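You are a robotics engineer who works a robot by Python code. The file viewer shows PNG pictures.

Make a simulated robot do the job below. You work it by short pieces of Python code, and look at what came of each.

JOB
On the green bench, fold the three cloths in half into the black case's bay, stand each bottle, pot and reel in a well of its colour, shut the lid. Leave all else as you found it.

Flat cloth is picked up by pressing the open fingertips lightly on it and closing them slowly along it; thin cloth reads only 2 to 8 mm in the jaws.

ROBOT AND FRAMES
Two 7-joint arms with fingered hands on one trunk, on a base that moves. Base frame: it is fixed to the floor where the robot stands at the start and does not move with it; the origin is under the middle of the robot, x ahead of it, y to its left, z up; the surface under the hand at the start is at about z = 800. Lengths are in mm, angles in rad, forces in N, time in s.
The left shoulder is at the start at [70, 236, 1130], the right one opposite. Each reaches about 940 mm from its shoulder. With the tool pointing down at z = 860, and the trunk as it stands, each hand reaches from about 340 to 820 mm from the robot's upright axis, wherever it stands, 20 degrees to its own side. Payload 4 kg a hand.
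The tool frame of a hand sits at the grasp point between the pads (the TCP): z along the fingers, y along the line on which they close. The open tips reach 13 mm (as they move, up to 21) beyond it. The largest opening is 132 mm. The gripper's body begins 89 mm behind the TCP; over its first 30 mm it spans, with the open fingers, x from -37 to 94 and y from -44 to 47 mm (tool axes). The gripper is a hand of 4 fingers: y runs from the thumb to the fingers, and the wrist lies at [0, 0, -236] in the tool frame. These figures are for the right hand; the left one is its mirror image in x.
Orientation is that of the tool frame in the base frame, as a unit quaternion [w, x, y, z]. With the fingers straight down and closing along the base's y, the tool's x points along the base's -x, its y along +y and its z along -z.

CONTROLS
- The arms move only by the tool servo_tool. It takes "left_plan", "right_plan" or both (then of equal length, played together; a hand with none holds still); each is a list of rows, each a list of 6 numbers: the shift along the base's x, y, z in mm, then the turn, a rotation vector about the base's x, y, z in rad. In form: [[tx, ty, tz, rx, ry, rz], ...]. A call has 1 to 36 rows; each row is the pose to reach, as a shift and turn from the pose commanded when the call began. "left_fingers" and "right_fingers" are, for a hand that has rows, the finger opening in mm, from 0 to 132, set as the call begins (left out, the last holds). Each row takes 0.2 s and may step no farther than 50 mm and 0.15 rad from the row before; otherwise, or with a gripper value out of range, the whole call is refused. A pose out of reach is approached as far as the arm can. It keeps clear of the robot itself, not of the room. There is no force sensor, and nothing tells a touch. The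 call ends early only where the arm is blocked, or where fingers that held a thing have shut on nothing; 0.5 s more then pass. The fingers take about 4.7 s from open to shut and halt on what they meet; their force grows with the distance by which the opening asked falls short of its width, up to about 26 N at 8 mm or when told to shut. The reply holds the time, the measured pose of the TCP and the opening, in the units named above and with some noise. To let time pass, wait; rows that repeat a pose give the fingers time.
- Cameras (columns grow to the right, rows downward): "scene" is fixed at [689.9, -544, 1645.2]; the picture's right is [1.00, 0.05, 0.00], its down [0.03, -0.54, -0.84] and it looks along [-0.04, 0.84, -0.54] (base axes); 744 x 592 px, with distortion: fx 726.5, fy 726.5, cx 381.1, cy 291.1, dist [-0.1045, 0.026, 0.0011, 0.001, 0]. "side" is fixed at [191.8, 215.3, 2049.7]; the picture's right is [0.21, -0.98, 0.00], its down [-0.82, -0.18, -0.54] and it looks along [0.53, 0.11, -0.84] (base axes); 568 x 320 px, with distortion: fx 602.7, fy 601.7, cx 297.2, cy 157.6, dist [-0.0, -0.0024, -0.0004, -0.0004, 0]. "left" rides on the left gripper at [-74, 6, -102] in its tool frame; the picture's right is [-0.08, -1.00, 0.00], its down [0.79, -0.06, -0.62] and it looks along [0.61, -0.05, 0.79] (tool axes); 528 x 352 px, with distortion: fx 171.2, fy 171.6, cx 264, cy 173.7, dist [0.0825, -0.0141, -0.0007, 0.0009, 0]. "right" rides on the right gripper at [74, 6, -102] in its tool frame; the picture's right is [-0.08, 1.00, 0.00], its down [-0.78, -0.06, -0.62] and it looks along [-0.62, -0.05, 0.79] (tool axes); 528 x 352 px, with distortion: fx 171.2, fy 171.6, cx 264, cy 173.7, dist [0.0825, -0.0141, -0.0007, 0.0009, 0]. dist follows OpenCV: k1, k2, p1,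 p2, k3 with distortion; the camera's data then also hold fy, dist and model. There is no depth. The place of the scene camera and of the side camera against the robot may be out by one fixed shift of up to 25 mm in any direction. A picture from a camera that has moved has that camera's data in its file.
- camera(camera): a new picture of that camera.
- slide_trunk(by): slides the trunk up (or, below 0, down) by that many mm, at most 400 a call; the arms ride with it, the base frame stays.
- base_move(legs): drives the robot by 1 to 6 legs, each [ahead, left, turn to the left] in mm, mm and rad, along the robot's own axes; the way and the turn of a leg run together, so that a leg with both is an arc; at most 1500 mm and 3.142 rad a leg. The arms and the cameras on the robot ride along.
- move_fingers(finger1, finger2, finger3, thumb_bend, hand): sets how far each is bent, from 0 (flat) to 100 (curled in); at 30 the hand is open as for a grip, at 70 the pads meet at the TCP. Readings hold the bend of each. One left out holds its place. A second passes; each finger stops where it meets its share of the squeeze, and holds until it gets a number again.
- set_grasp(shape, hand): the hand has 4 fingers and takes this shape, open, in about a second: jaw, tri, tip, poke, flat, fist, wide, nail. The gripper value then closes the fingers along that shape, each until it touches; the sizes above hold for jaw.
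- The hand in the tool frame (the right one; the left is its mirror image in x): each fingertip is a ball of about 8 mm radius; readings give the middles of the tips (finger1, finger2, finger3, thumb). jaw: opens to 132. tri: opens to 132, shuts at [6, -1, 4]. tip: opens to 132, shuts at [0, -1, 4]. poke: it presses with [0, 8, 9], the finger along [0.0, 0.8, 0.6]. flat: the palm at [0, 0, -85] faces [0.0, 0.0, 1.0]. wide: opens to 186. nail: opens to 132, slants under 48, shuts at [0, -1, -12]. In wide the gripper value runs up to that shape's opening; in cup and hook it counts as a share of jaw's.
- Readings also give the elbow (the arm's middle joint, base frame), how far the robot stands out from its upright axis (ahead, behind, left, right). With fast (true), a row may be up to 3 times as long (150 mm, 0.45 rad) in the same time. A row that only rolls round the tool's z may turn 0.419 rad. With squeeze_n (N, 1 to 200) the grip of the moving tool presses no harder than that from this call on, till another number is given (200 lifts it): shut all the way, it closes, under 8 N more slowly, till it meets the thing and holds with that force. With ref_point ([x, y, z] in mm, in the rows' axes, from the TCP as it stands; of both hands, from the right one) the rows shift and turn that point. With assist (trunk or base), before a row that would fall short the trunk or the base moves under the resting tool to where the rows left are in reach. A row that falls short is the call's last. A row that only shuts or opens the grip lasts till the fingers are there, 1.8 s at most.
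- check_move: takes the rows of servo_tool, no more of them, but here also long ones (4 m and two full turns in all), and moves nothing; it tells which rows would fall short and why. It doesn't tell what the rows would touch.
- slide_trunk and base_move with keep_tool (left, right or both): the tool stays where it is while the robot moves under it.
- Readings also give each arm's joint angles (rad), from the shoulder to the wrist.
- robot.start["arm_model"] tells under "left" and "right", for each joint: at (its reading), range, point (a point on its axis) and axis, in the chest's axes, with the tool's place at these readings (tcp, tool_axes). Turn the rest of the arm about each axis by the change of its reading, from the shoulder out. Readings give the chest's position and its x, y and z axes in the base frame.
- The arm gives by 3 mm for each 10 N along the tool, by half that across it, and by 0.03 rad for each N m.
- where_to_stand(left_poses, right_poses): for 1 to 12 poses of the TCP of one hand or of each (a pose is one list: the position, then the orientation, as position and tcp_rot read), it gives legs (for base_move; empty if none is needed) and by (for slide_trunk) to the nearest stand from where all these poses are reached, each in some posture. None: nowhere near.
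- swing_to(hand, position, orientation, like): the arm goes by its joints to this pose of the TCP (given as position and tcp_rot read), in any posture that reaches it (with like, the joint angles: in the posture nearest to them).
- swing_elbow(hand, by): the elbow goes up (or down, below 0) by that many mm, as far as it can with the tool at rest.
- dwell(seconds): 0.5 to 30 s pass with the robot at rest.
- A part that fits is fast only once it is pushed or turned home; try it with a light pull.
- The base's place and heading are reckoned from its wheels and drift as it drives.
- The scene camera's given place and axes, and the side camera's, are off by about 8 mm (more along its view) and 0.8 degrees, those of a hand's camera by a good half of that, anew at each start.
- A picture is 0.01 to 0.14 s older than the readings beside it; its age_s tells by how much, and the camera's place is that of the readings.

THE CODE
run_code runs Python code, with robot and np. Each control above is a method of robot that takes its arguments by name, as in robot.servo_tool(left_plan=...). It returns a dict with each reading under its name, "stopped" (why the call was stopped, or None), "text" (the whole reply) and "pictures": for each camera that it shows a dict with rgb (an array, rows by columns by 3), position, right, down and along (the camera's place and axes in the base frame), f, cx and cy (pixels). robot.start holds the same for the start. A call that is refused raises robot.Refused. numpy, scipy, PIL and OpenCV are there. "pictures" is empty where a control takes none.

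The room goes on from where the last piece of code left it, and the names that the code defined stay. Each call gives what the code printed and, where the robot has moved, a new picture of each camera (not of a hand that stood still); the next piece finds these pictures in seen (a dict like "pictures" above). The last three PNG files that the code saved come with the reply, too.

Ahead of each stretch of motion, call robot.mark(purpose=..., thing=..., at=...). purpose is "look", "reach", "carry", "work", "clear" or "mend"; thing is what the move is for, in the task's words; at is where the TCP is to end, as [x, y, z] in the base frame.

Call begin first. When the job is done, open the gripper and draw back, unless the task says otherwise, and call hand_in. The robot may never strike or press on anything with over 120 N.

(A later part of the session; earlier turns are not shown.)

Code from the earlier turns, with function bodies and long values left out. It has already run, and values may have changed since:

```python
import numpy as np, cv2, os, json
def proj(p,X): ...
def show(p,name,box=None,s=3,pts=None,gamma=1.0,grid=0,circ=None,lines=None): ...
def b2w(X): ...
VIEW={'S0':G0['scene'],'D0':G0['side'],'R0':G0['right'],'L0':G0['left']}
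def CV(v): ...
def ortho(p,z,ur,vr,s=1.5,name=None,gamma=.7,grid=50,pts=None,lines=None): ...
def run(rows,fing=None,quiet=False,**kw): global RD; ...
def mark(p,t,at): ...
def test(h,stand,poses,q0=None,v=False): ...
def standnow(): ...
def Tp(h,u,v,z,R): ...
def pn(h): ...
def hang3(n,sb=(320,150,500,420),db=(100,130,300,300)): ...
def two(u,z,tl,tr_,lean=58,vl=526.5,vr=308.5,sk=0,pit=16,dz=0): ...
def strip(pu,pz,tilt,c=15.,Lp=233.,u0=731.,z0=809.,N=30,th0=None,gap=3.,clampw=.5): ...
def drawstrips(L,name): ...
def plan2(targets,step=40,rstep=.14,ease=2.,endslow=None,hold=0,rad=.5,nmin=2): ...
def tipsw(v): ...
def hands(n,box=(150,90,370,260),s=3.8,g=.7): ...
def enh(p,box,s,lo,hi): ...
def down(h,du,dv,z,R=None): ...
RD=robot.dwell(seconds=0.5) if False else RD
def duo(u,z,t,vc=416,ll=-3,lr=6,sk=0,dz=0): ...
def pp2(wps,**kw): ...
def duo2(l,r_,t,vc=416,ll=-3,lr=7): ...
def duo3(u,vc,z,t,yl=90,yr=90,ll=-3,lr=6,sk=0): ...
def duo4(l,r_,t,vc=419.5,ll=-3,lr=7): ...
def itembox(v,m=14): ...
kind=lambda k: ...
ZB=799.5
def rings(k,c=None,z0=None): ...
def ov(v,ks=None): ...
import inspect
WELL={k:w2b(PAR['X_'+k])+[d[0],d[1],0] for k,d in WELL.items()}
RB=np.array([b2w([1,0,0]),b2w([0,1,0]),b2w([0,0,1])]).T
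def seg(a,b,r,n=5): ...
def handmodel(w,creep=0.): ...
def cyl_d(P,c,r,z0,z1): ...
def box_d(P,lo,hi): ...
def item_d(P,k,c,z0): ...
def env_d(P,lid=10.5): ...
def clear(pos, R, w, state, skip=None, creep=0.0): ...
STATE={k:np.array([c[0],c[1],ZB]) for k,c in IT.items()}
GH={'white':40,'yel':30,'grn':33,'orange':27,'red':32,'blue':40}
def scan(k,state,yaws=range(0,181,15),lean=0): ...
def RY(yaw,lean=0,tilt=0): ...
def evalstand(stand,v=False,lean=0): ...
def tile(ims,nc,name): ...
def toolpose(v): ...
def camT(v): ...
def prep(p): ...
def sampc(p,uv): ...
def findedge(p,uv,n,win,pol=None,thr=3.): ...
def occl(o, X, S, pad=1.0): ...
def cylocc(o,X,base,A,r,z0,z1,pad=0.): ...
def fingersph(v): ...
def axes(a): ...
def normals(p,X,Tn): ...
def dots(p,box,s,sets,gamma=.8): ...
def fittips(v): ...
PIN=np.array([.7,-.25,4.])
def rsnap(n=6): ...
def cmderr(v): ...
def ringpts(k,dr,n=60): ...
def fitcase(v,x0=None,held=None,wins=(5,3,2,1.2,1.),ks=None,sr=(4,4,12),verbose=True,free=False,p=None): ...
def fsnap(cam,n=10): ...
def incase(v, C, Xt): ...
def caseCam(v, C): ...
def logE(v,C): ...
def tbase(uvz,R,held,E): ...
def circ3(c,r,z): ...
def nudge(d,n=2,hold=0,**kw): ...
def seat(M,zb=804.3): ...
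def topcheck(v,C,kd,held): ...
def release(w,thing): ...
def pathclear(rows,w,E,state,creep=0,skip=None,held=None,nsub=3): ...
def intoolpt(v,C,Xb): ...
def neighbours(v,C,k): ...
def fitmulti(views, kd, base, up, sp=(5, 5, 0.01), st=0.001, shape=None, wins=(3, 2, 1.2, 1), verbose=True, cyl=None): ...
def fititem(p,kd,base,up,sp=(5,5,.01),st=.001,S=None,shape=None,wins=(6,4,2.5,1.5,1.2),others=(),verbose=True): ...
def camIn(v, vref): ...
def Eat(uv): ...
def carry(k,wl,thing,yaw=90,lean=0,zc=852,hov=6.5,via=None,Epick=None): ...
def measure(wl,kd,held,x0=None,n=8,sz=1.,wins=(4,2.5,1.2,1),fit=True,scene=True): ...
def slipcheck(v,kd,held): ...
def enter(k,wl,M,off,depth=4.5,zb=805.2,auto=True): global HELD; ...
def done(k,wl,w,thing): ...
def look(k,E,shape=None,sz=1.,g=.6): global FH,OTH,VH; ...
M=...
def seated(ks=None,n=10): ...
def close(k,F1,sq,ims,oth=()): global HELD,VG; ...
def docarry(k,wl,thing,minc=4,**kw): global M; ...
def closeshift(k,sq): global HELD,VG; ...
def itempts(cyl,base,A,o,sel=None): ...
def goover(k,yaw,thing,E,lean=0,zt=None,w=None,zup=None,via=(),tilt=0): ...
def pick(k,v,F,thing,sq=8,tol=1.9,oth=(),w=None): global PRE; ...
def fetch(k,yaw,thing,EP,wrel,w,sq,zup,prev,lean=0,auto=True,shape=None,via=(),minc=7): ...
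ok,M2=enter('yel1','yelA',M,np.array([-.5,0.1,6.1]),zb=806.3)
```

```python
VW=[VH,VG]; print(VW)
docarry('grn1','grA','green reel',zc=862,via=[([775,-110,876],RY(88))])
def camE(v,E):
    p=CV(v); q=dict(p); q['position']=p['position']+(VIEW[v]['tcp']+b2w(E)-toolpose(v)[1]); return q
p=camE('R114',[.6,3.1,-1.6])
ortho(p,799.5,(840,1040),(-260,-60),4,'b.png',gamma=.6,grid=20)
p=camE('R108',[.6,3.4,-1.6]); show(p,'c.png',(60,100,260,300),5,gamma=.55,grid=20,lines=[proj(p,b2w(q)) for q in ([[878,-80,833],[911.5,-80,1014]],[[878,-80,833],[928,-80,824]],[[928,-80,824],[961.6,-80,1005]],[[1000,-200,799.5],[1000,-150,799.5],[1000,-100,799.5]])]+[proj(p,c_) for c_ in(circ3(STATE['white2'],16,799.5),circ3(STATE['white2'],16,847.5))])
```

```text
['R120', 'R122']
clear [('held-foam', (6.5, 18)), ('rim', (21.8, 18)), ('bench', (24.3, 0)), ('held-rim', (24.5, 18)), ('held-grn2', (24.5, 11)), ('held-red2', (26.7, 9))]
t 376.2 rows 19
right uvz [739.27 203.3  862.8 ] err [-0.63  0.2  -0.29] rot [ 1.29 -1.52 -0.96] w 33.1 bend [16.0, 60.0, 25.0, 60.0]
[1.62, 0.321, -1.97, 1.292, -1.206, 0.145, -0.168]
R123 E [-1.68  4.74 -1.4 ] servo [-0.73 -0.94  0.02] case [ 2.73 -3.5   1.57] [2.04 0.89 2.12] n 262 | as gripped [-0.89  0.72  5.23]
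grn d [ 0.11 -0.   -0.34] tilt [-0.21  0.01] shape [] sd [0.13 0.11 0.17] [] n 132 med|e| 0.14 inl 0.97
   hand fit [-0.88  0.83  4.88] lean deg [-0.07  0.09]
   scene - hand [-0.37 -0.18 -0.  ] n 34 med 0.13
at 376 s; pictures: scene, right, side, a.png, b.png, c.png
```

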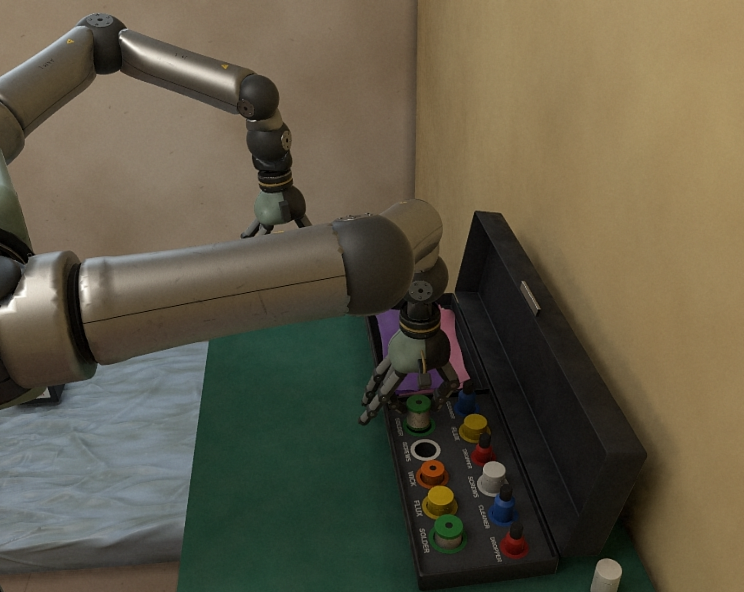

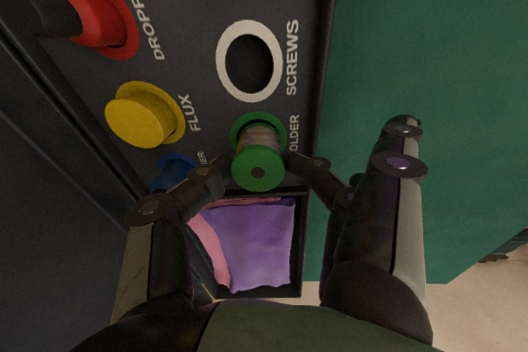

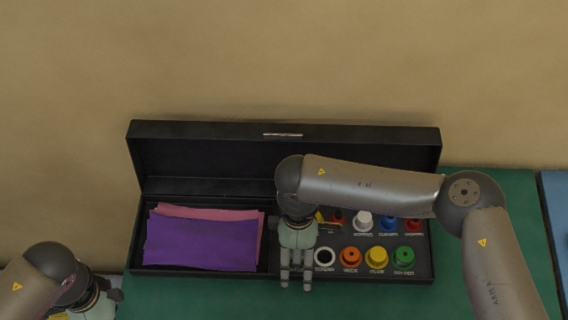

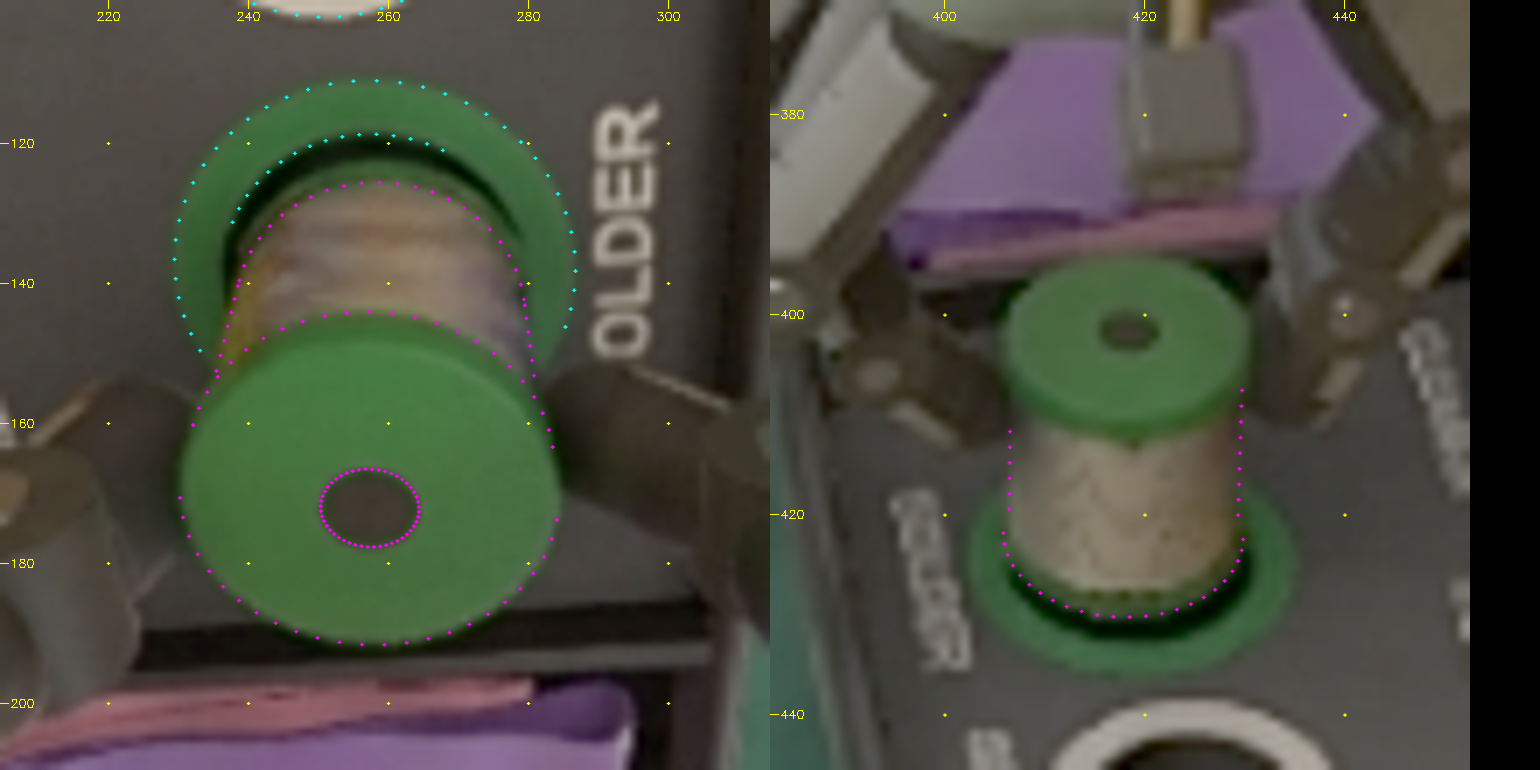

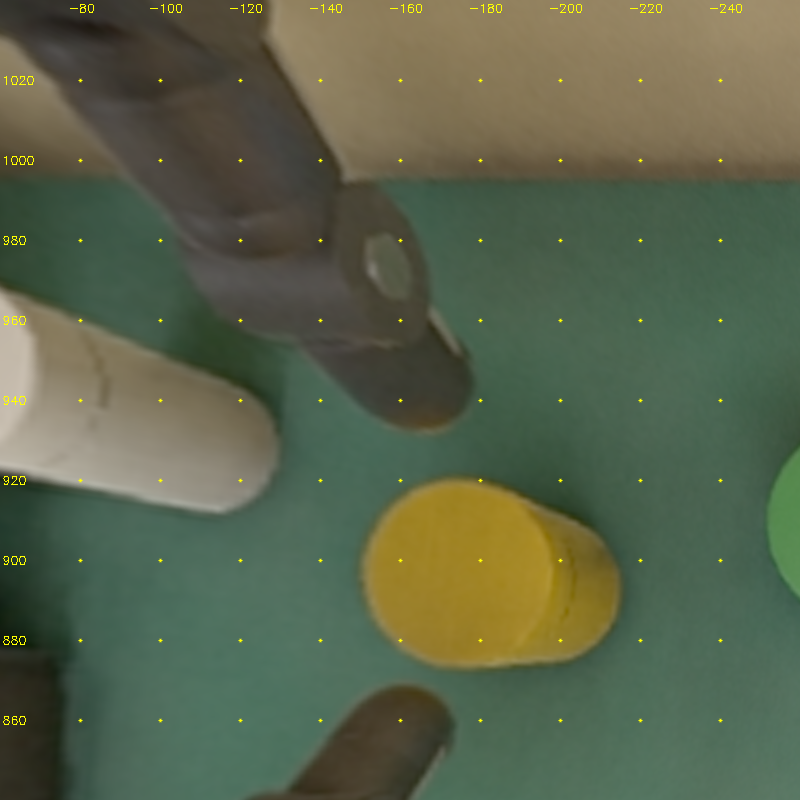

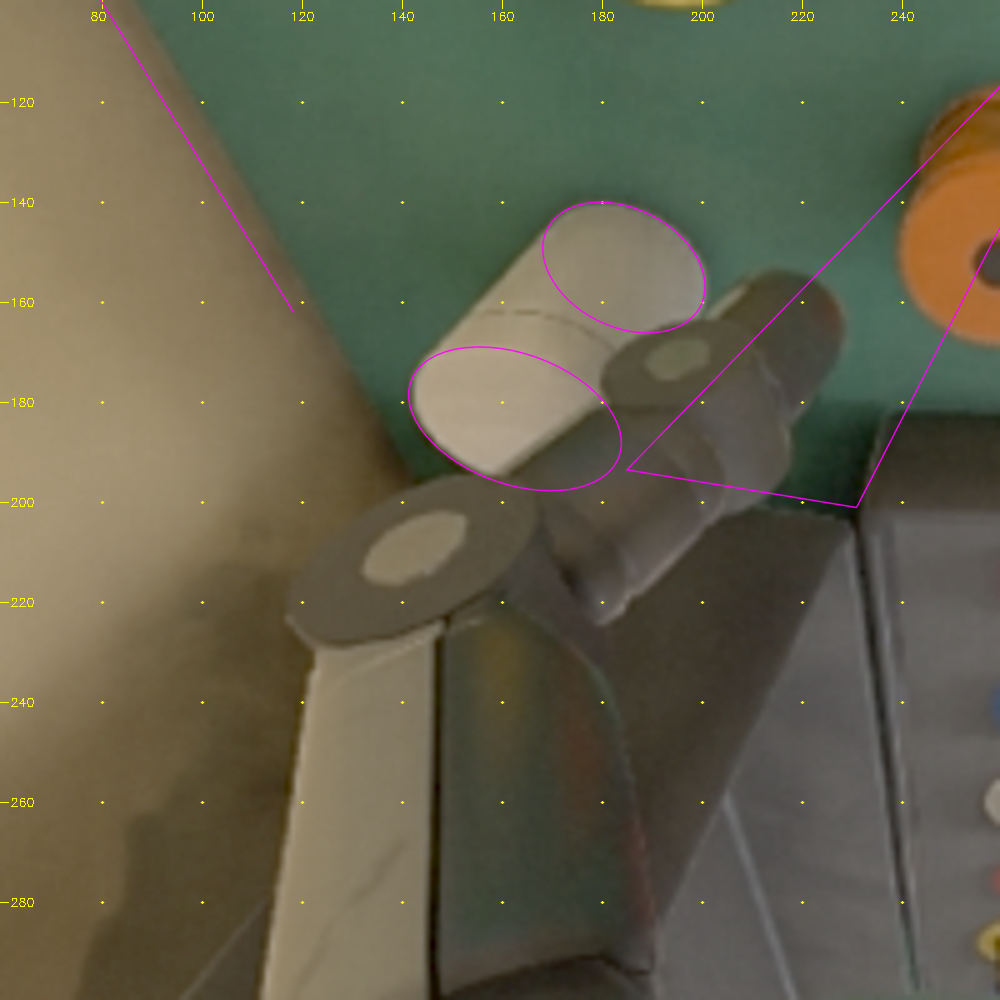

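```python
ok,M2=enter('grn1','grA',M,np.array([-.55,.65,5.0]),zb=806.2)
src=inspect.getsource(env_d).replace("1000-P[:,0]","996-P[:,0]").replace("-80,46","-78,46").replace("(0,-80,0)","(0,-78,0)"); exec(src)
st_=dict(STATE); st_['grn1']=np.r_[WELL['grA'][:2],806]
for lean in(20,25,30):
  for yaw in(68,74,80):
    R=RY(yaw,lean); pos=np.r_[STATE['white2'][:2],ZB+38]-RB.T@R@PIN; o=[]
    for w,cr in((42,0),(28,1)):
        D=clear(pos,R,w,st_,'white2',cr); D.pop('bench'); o.append([(k,round(d)) for k,d in sorted(D.items(),key=lambda kv:kv[1])[:3]])
    print(lean,yaw,o,'%.2f'%test('right',standnow(),[(tuple(pos),R)]))
  R=RY(90,lean); pos=np.r_[WELL['whA'][:2],806+38]-RB.T@R@PIN
  for w,cr in((40,0),(28,1)): print('  place',[(k,round(d)) for k,d in sorted(clear(pos,R,w,st_,'white2',cr).items(),key=lambda kv:kv[1])[:4]])
  test('right',standnow(),[(tuple(pos),R)],v=True)
```

```text
t 377.2 rows 3
right uvz [740.16 202.55 854.  ] err [-0.29  0.09  0.41] rot [ 2.82 -0.23 -0.96] w 33.1 bend [16.0, 60.0, 25.0, 60.0]
R124 E [-0.99  4.11 -1.34] servo [-0.07 -1.08  0.62] case [ 2.69 -2.98  2.11] [3.78 1.66 2.14] n 237 | as gripped [ 0.38 -0.48 -4.56]
   top moved in hand [ 0.02  0.01 -0.  ] med 0.13
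t 378.3 rows 3
right uvz [739.7  202.83 842.7 ] err [-0.56  0.13  0.55] rot [ 1.29 -1.52 -0.96] w 33.1 bend [16.0, 60.0, 25.0, 60.0]
R125 E [-0.83  5.07 -1.24] servo [-0.53 -1.02  0.46] case [ 2.1  -3.96  1.85] [2.57 1.26 1.59] n 253 | as gripped [  0.32   0.75 -15.89]
   top moved in hand [-0.11 -0.01  0.  ] med 0.13
OK
20 68 [[('red2', 3), ('lid', 12), ('wall', 13)], [('rim', 7), ('lid', 8), ('foam', 15)]] 0.48
20 74 [[('red2', 9), ('wall', 10), ('lid', 12)], [('rim', 5), ('lid', 12), ('wall', 14)]] 0.46
20 80 [[('wall', 7), ('lid', 12), ('red2', 18)], [('rim', 4), ('wall', 11), ('lid', 12)]] 0.45
  place [('rim', 10), ('foam', 13), ('red1', 26), ('grn1', 34)]
  place [('foam', 13), ('rim', 15), ('bench', 28), ('red1', 29)]
right (np.float64(740.4712187477028), np.float64(149.1707138304595), np.float64(847.9981845834716)) q [1.41, 0.78, -1.73, 1.59, -0.98, 0.01, -0.37] err 0 margin 0.49 j5 elbow [ 624.33 -203.65 1220.93]
25 68 [[('red2', 4), ('rim', 15), ('wall', 15)], [('rim', 8), ('lid', 9), ('foam', 16)]] 0.56
25 74 [[('red2', 11), ('wall', 11), ('lid', 19)], [('rim', 6), ('lid', 12), ('wall', 15)]] 0.53
25 80 [[('wall', 8), ('red2', 20), ('rim', 21)], [('rim', 6), ('wall', 11), ('lid', 16)]] 0.51
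  place [('rim', 10), ('foam', 13), ('red1', 25), ('grn1', 34)]
  place [('foam', 13), ('rim', 15), ('bench', 27), ('red1', 27)]
right (np.float64(740.4712187477028), np.float64(148.8249519731749), np.float64(847.9210639313651)) q [1.36, 0.84, -1.69, 1.61, -0.9, 0.03, -0.42] err 0 margin 0.56 j5 elbow [ 615.93 -224.92 1211.9 ]
30 68 [[('red2', 6), ('rim', 14), ('lid', 16)], [('rim', 10), ('lid', 10), ('foam', 15)]] 0.64
30 74 [[('wall', 12), ('red2', 13), ('lid', 19)], [('rim', 8), ('lid', 13), ('wall', 16)]] 0.60
30 80 [[('wall', 8), ('lid', 22), ('rim', 22)], [('rim', 8), ('wall', 12), ('lid', 17)]] 0.58
  place [('rim', 10), ('foam', 13), ('red1', 23), ('grn1', 34)]
  place [('foam', 13), ('rim', 15), ('bench', 25), ('red1', 26)]
right (np.float64(740.4712187477028), np.float64(148.48722735186115), np.float64(847.8141016151377)) q [1.31, 0.89, -1.67, 1.63, -0.82, 0.06, -0.47] err 0 margin 0.65 j5 elbow [ 606.99 -243.54 1203.93]
at 378 s; pictures: scene, right, side, b.png
```

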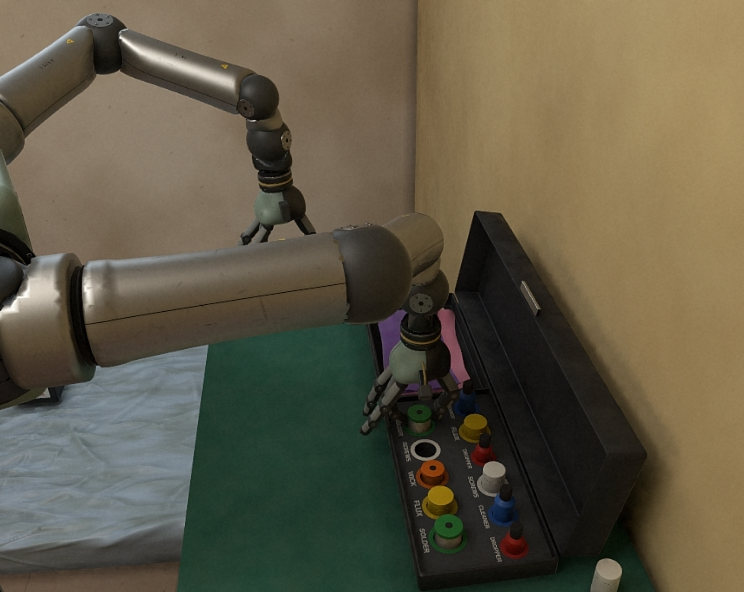

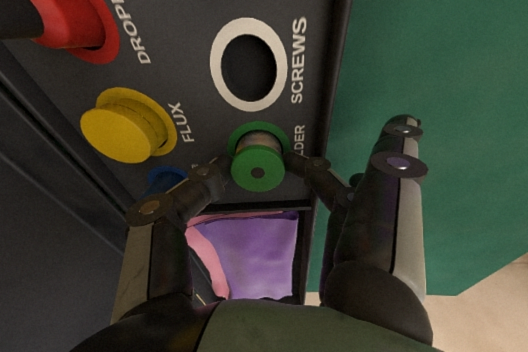

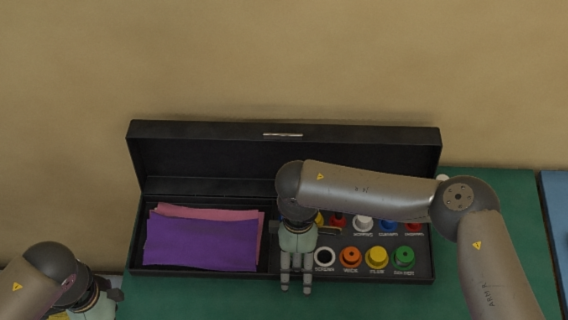

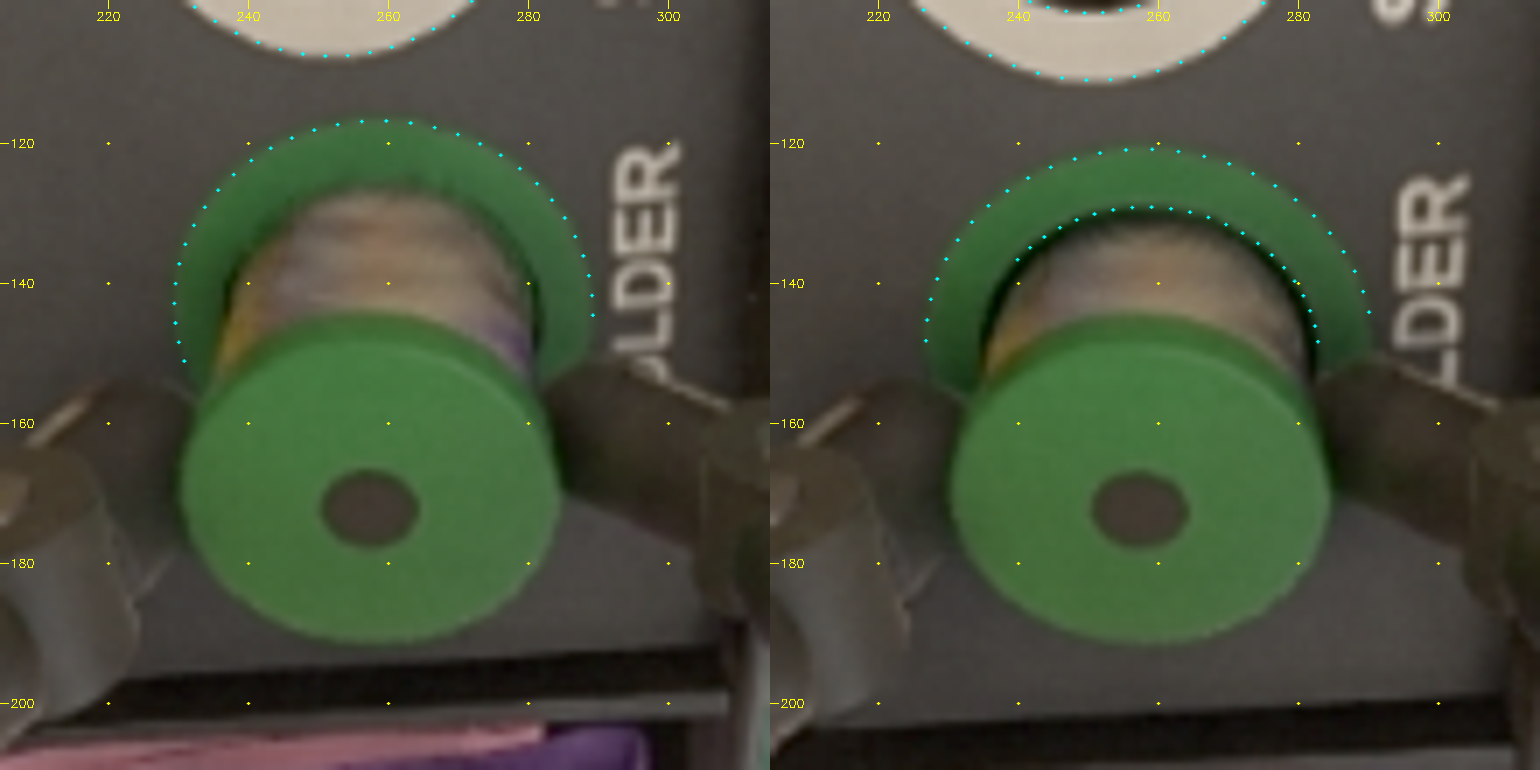

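```python
done('grn1','grA',46,'green reel'); GH['white']=41
EP=b2w([.6,2.3,-1.6])
rows,at=goover('white2',75,'white pot',EP,zup=888,lean=25,zt=866,via=[(770,-110,895,.6),(900,-165,888,1.)]); cl=pathclear(rows,45,EP,STATE)
c=robot.check_move(right_plan=np.round(rows['right'],4).tolist()); print(len(rows['right']),c['text'])
```

```text
t 379.8 rows 1
right uvz [739.78 202.71 843.1 ] err [-0.47  0.02  0.95] rot [ 1.29 -1.52 -0.96] w 45.8 bend [8.0, 56.0, 3.0, 56.0]
clear [('grn1', (2.1, 0)), ('rim', (6.6, 0)), ('foam', (8.7, 0)), ('wall', (9.7, 15)), ('white2', (14.3, 15)), ('lid', (18.8, 15))]
16 every row is in reach
right fingertips at the last pose, as now bent (base frame): [[837.0, 21.0, 868.0], [903.0, 39.0, 867.0], [835.0, 61.0, 892.0], [966.0, 32.0, 869.0]]
at 380 s; pictures: scene, right, side
```

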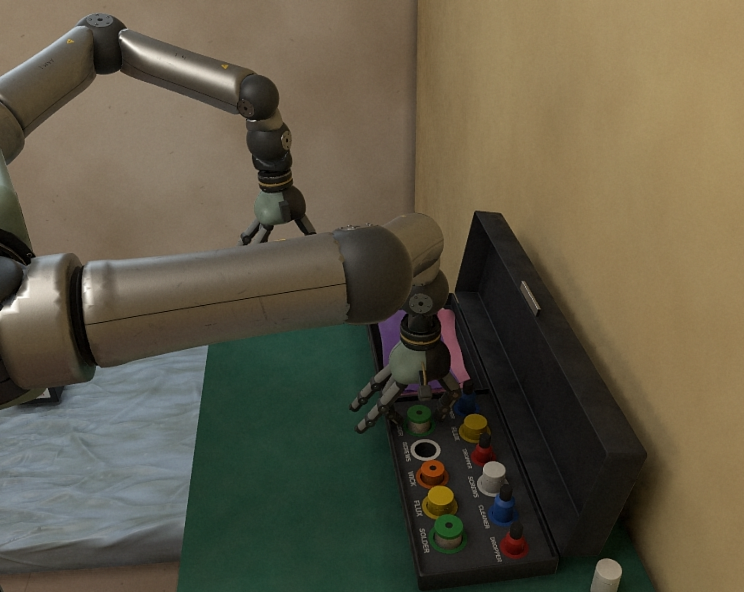

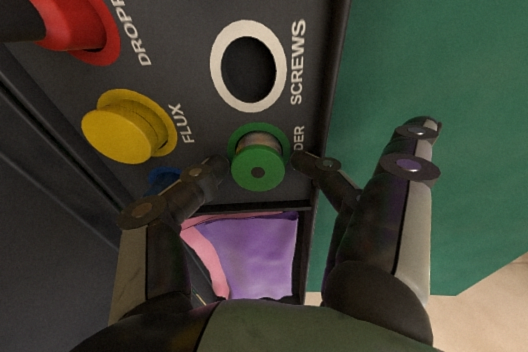

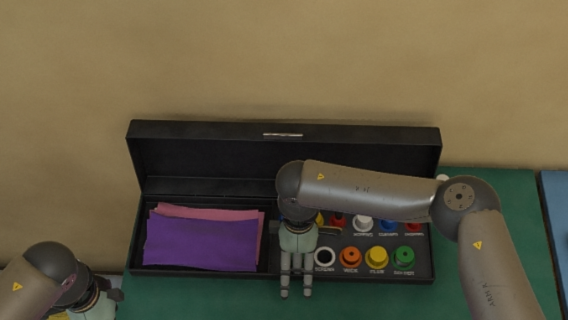

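```python
sv=STATE['white2'].copy(); STATE['white2']=sv+[-6,-10,0]
rows,at=goover('white2',75,'white pot',EP,zup=888,lean=25,zt=867,via=[(770,-110,895,.6),(895,-160,888,1.)]); STATE['white2']=sv
cl=pathclear(rows,45,EP,STATE); mark('reach','white pot',b2w([sv[0],sv[1],ZB+41])); run(rows); print(RD['right_joint angles'])
F=look('white2',EP)
v=VH; p=camT(v); Rt,t=toolpose(v)
# where the thumb's middle joint really is, in the tool frame
show(p,'b.png',(90,130,250,290),6,gamma=.55,grid=20,pts=proj(p,np.array([[10,-54,-48],[10,-66,-48],[10,-38.5,-15]])))
```

```text
clear [('grn1', (2.1, 0)), ('rim', (6.6, 0)), ('foam', (8.6, 0)), ('white2', (15.6, 15)), ('wall', (15.7, 15)), ('blue2', (23.5, 7))]
t 384.1 rows 16
right uvz [ 920.93 -127.3   873.2 ] err [-0.76  0.28  0.68] rot [ 1.95  0.63 -3.15] w 45.8 bend [1.0, 56.0, 1.0, 56.0]
[1.571, 0.983, -2.035, 0.946, -0.848, 0.583, -0.735]
white d [ 0.95  0.14 -0.  ] tilt [ 0.01 -0.03] shape [] sd [0.09 0.06 0.01] [] n 92 med|e| 0.28 inl 0.91
white d [ 1.1  -0.14 -1.11] tilt [ 0.02 -0.01] shape [] sd [0.21 0.06 0.19] [] n 92 med|e| 0.14 inl 0.95
R126 expected [19.57 -3.49 70.19] found [18.19 -3.5  72.07] [[16.15, 0.0, 47.8]]
at 384 s; pictures: scene, right, side, a.png, b.png
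```

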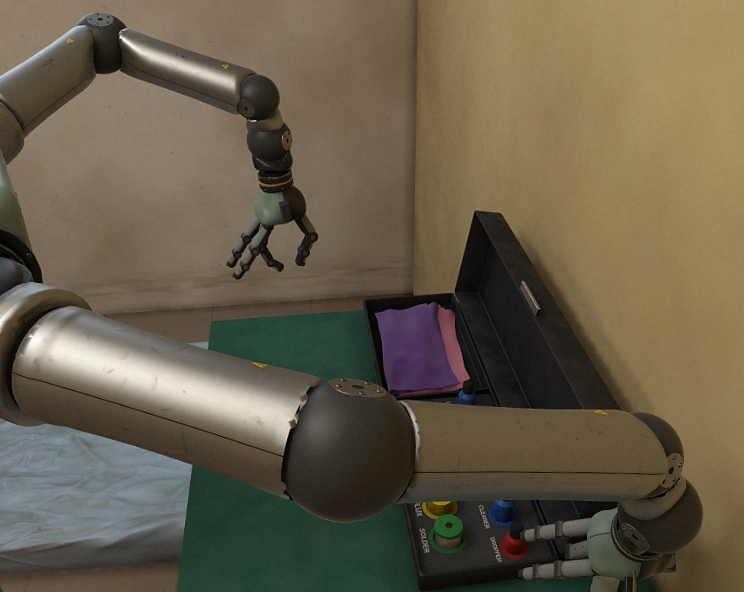

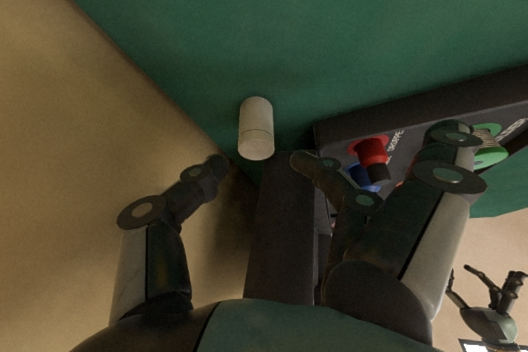

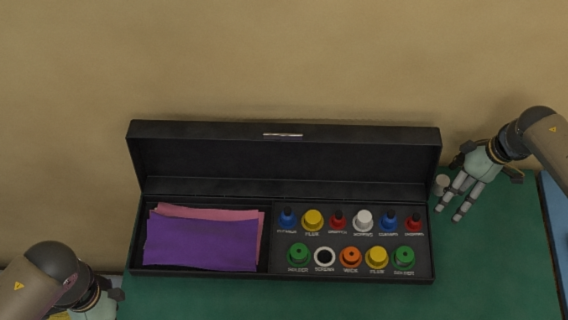

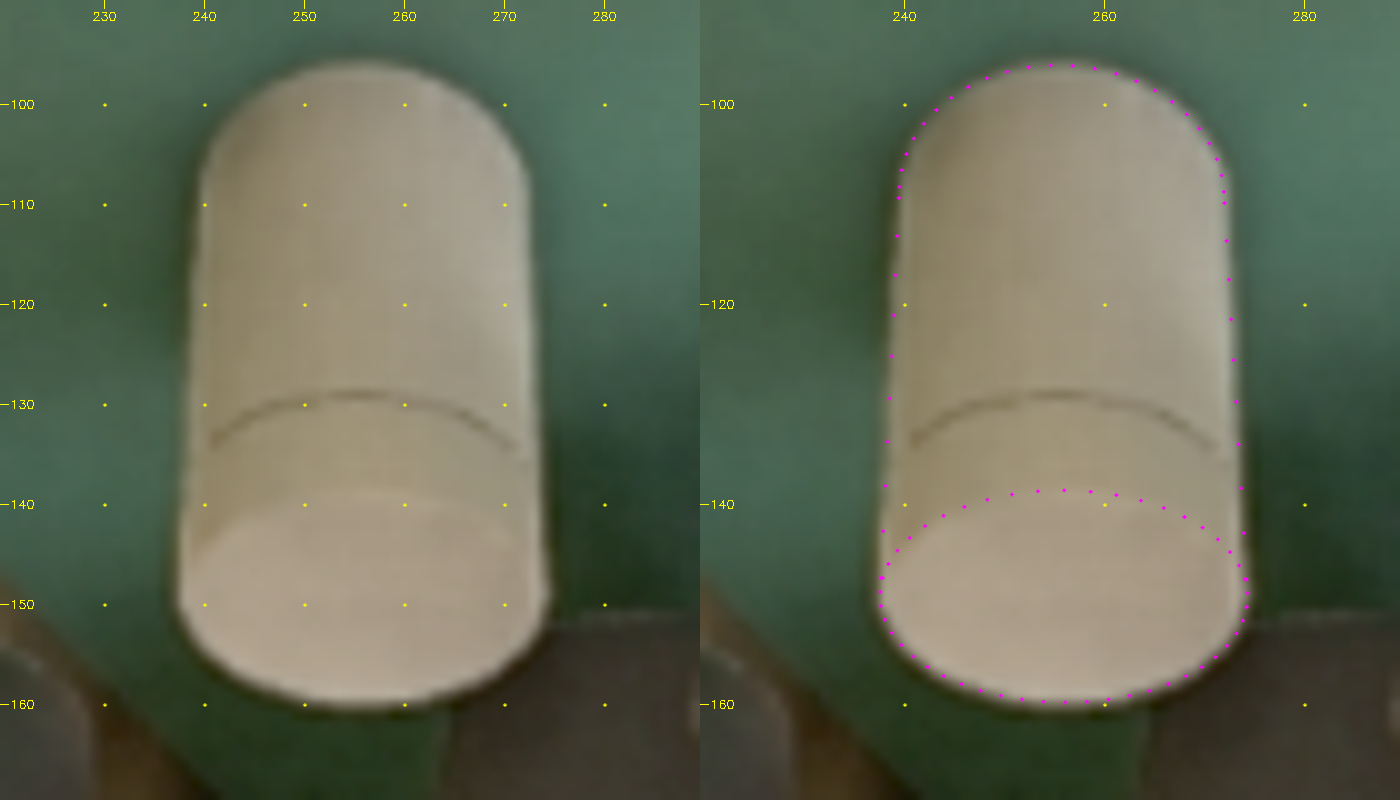

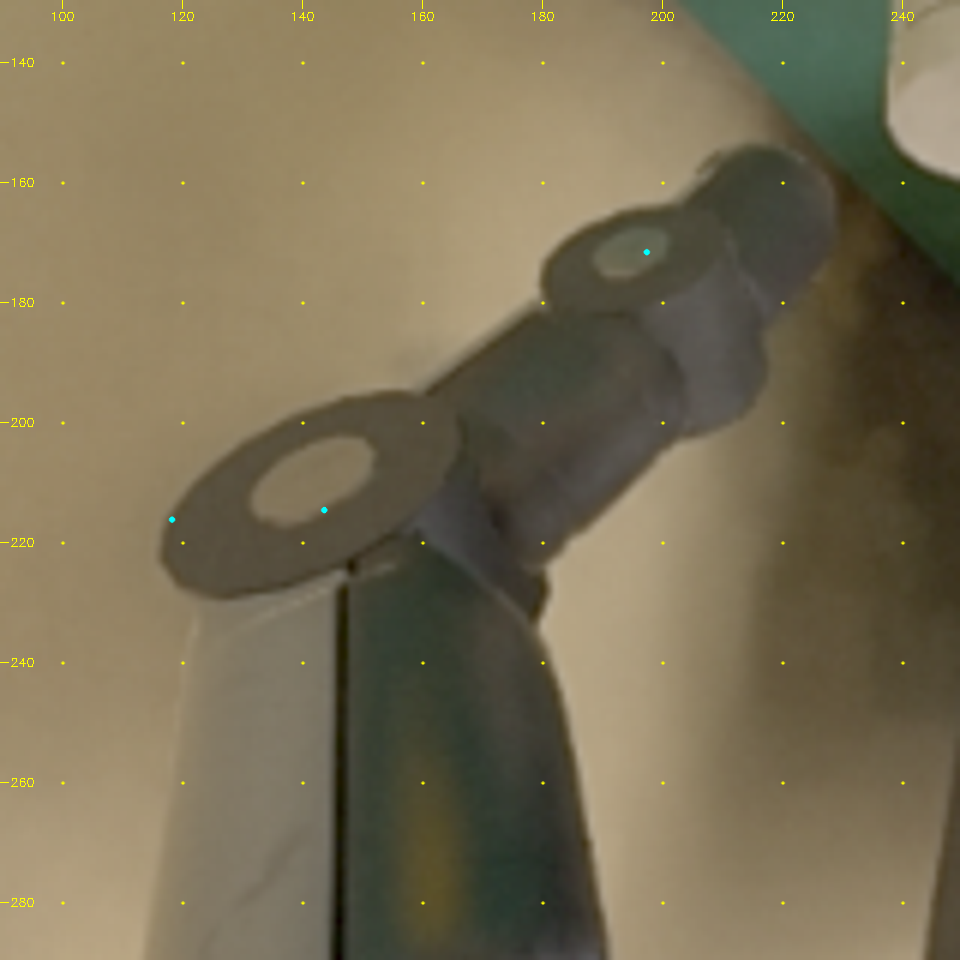

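```python
GH['white']=40
H=pick('white2',VH,FH,'white pot',sq=8,oth=OTH,w=41)
```

```text
t 385.4 rows 4
right uvz [ 927.8  -115.05  844.4 ] err [-0.25  0.72  0.94] rot [ 2.31  0.86 -4.6 ] w 41.5 bend [2.0, 58.0, 1.0, 57.0]
white d [-0.34 -0.25  0.07] tilt [0.02 0.01] shape [] sd [0.16 0.05 0.12] [] n 89 med|e| 0.15 inl 0.91
offset at pinch [ 0.58 -0.12  0.01]
t 386.9 rows 1
right uvz [ 927.47 -115.2   843.9 ] err [-0.58  0.57  0.44] rot [ 0.67 -0.2  -4.92] w 29.3 bend [14.0, 62.0, 13.0, 61.0]
white d [-0.59  0.21  0.87] tilt [0.51 1.16] shape [] sd [0.17 0.08 0.13] [] n 87 med|e| 0.18 inl 0.98
held [18.52 -0.09 39.15] [-0.45 -0.01 -0.9 ]
at 387 s; pictures: scene, right, side, a.png
```

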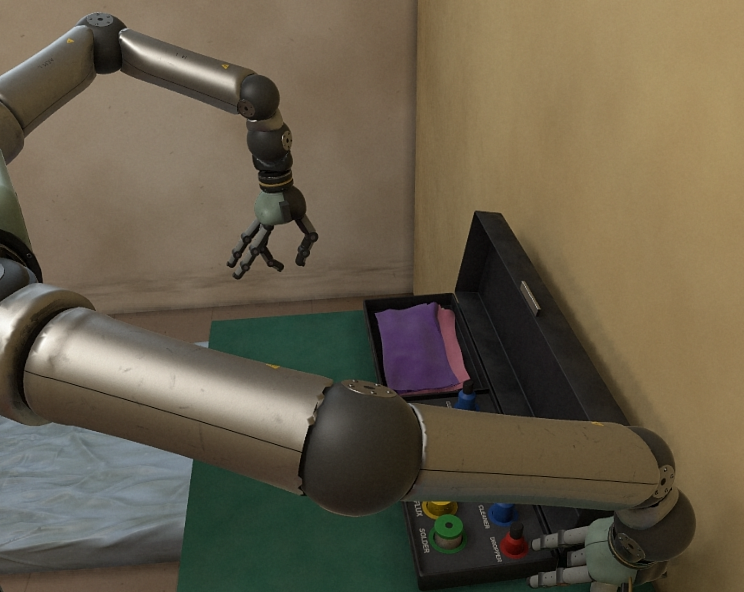

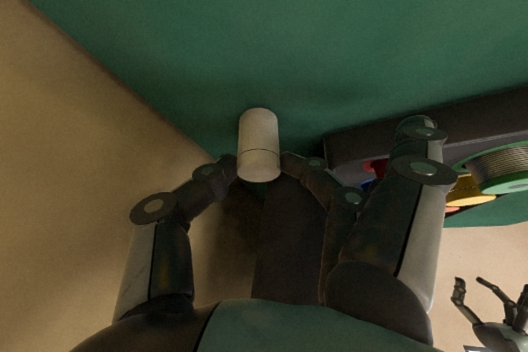

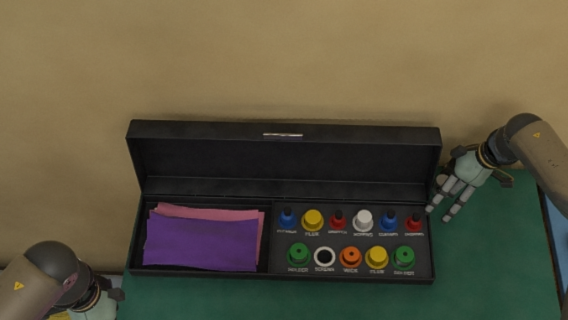

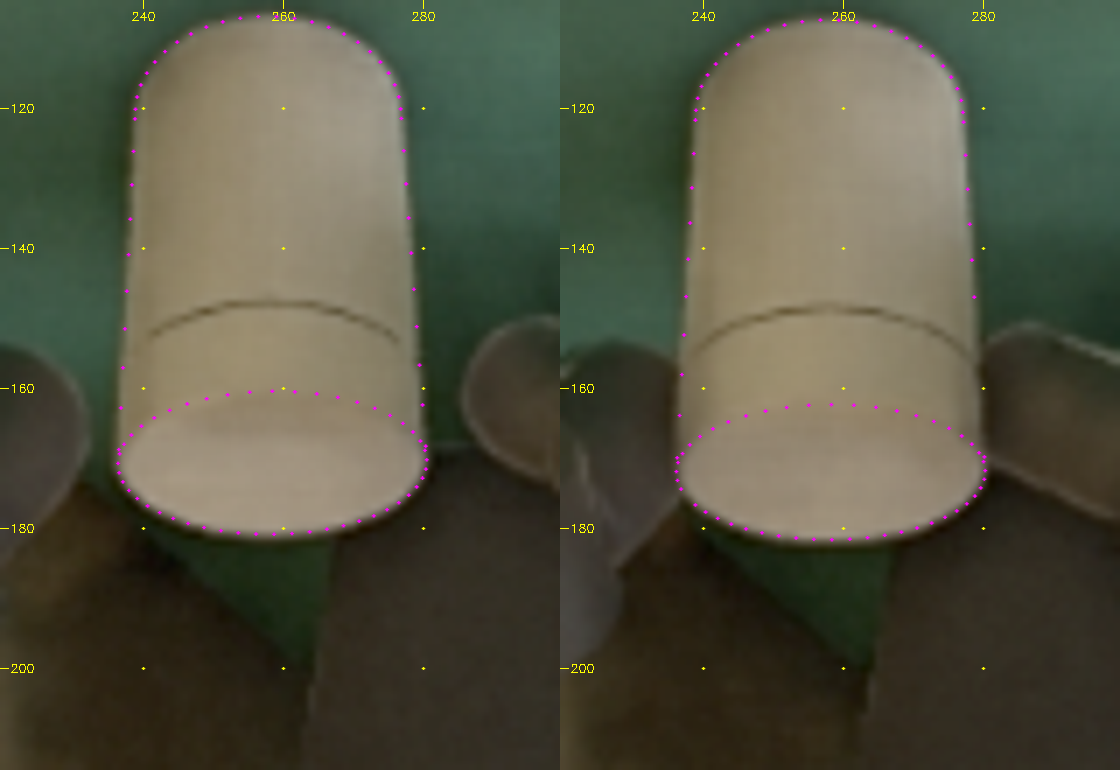

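```python
docarry('white2','whA','white pot',zc=862,lean=25,via=[([840,-160,874],RY(80,25)),([755,-100,876],RY(86,25))])
```

```text
clear [('held-foam', (6.2, 15)), ('rim', (11.5, 0)), ('wall', (14.9, 0)), ('lid', (15.5, 0)), ('held-lid', (17.6, 1)), ('red2', (18.7, 0))]
t 391.2 rows 16
right uvz [741.39 146.31 873.8 ] err [-0.05  0.59  0.98] rot [-2.09 -4.05  0.54] w 29.3 bend [27.0, 62.0, 26.0, 61.0]
[1.59, 0.836, -1.95, 1.684, -0.789, 0.101, -0.302]
R129 E [ 0.31  3.62 -0.29] servo [ 0.17 -0.64  0.93] case [ 1.57 -2.15  1.37] [0.26 1.94 1.85] n 176 | as gripped [ 1.3  -0.72  7.08]
white d [-0.07  0.08  0.09] tilt [-0.06 -0.49] shape [] sd [0.17 0.09 0.13] [] n 90 med|e| 0.15 inl 0.92
   hand fit [ 1.22 -0.79  7.18] lean deg [0.34 0.89]
   scene - hand [ 0.12 -0.29  0.  ] n 18 med 0.06
at 391 s; pictures: scene, right, side, a.png
```

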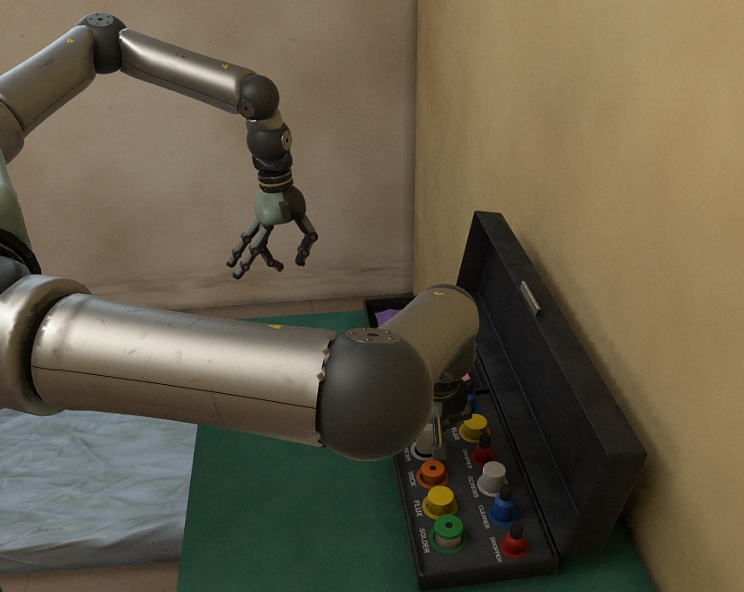

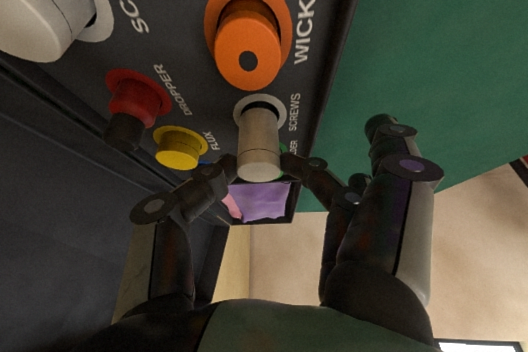

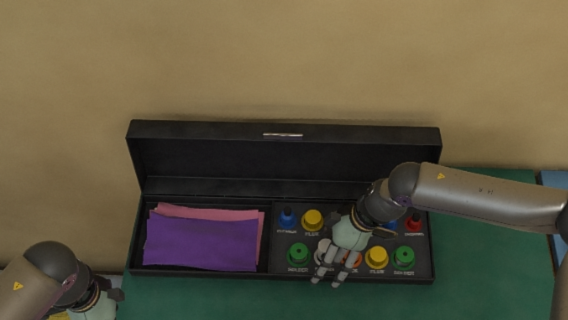

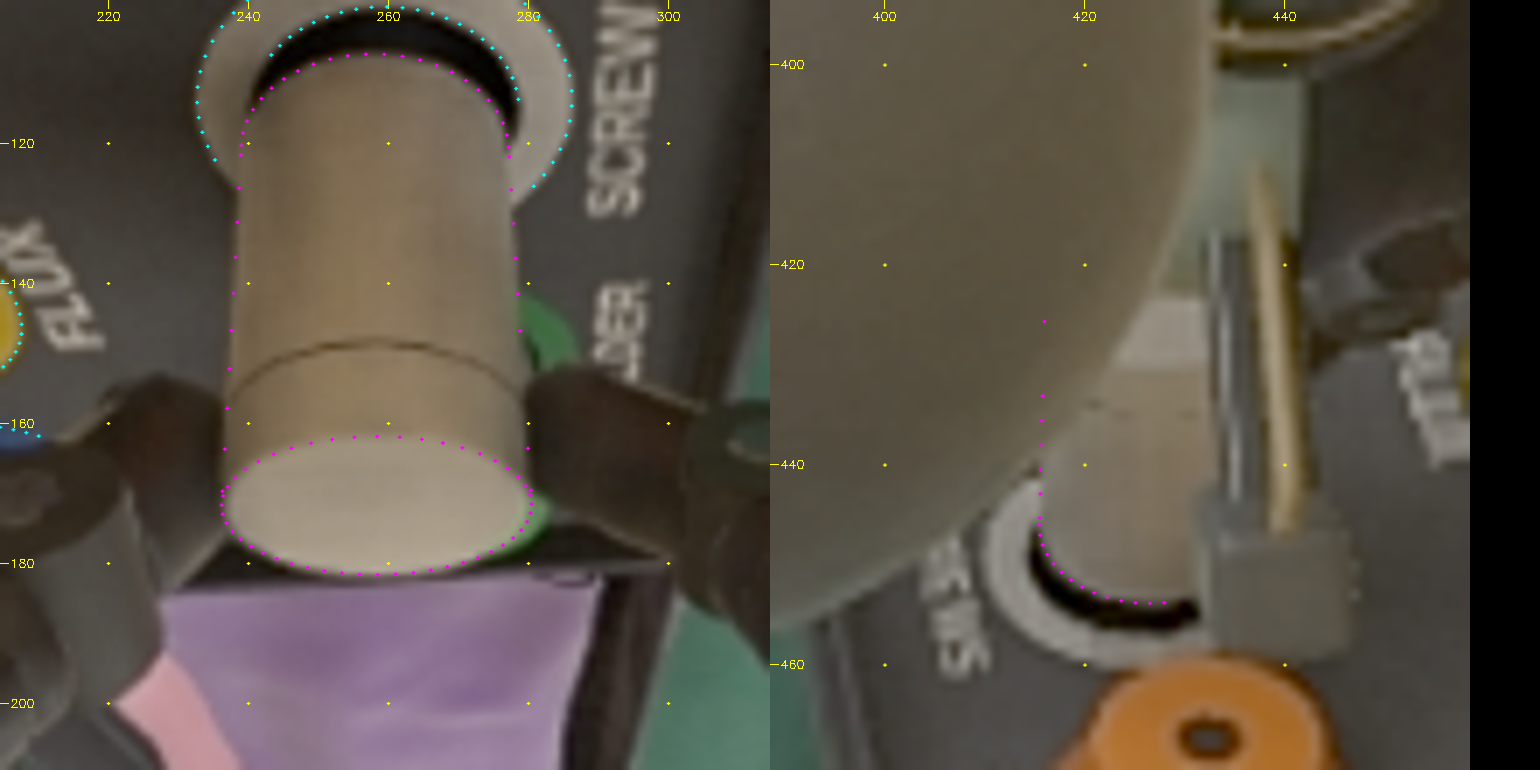

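```python
ok,M2=enter('white2','whA',M,np.array([.85,-.7,7.0]),zb=806.2)
```

```text
t 392.3 rows 3
right uvz [740.22 147.21 862.4 ] err [-0.37  0.79  1.08] rot [-2.09 -4.05  0.54] w 29.3 bend [27.0, 62.0, 26.0, 61.0]
R130 E [ 0.35  3.05 -0.33] servo [-0.29 -0.41  0.84] case [ 1.03 -1.28  1.33] [2.16 3.44 2.6 ] n 149 | as gripped [ 0.46 -0.73 -4.37]
   top moved in hand [ 0.    0.15 -0.  ] med 0.17
t 393.3 rows 3
right uvz [740.35 146.79 851.3 ] err [-0.01 -0.01  1.56] rot [-0.28 -2.51 -0.44] w 29.3 bend [27.0, 62.0, 26.0, 61.0]
R131 E [ 0.48  2.97 -0.23] servo [ 0.04 -1.15  1.2 ] case [ 1.27 -1.97  1.59] [2.04 3.78 2.31] n 147 | as gripped [  0.4   -0.41 -15.85]
   top moved in hand [-0.38  0.1   0.19] med 0.21
OK
at 393 s; pictures: scene, right, side, b.png
```

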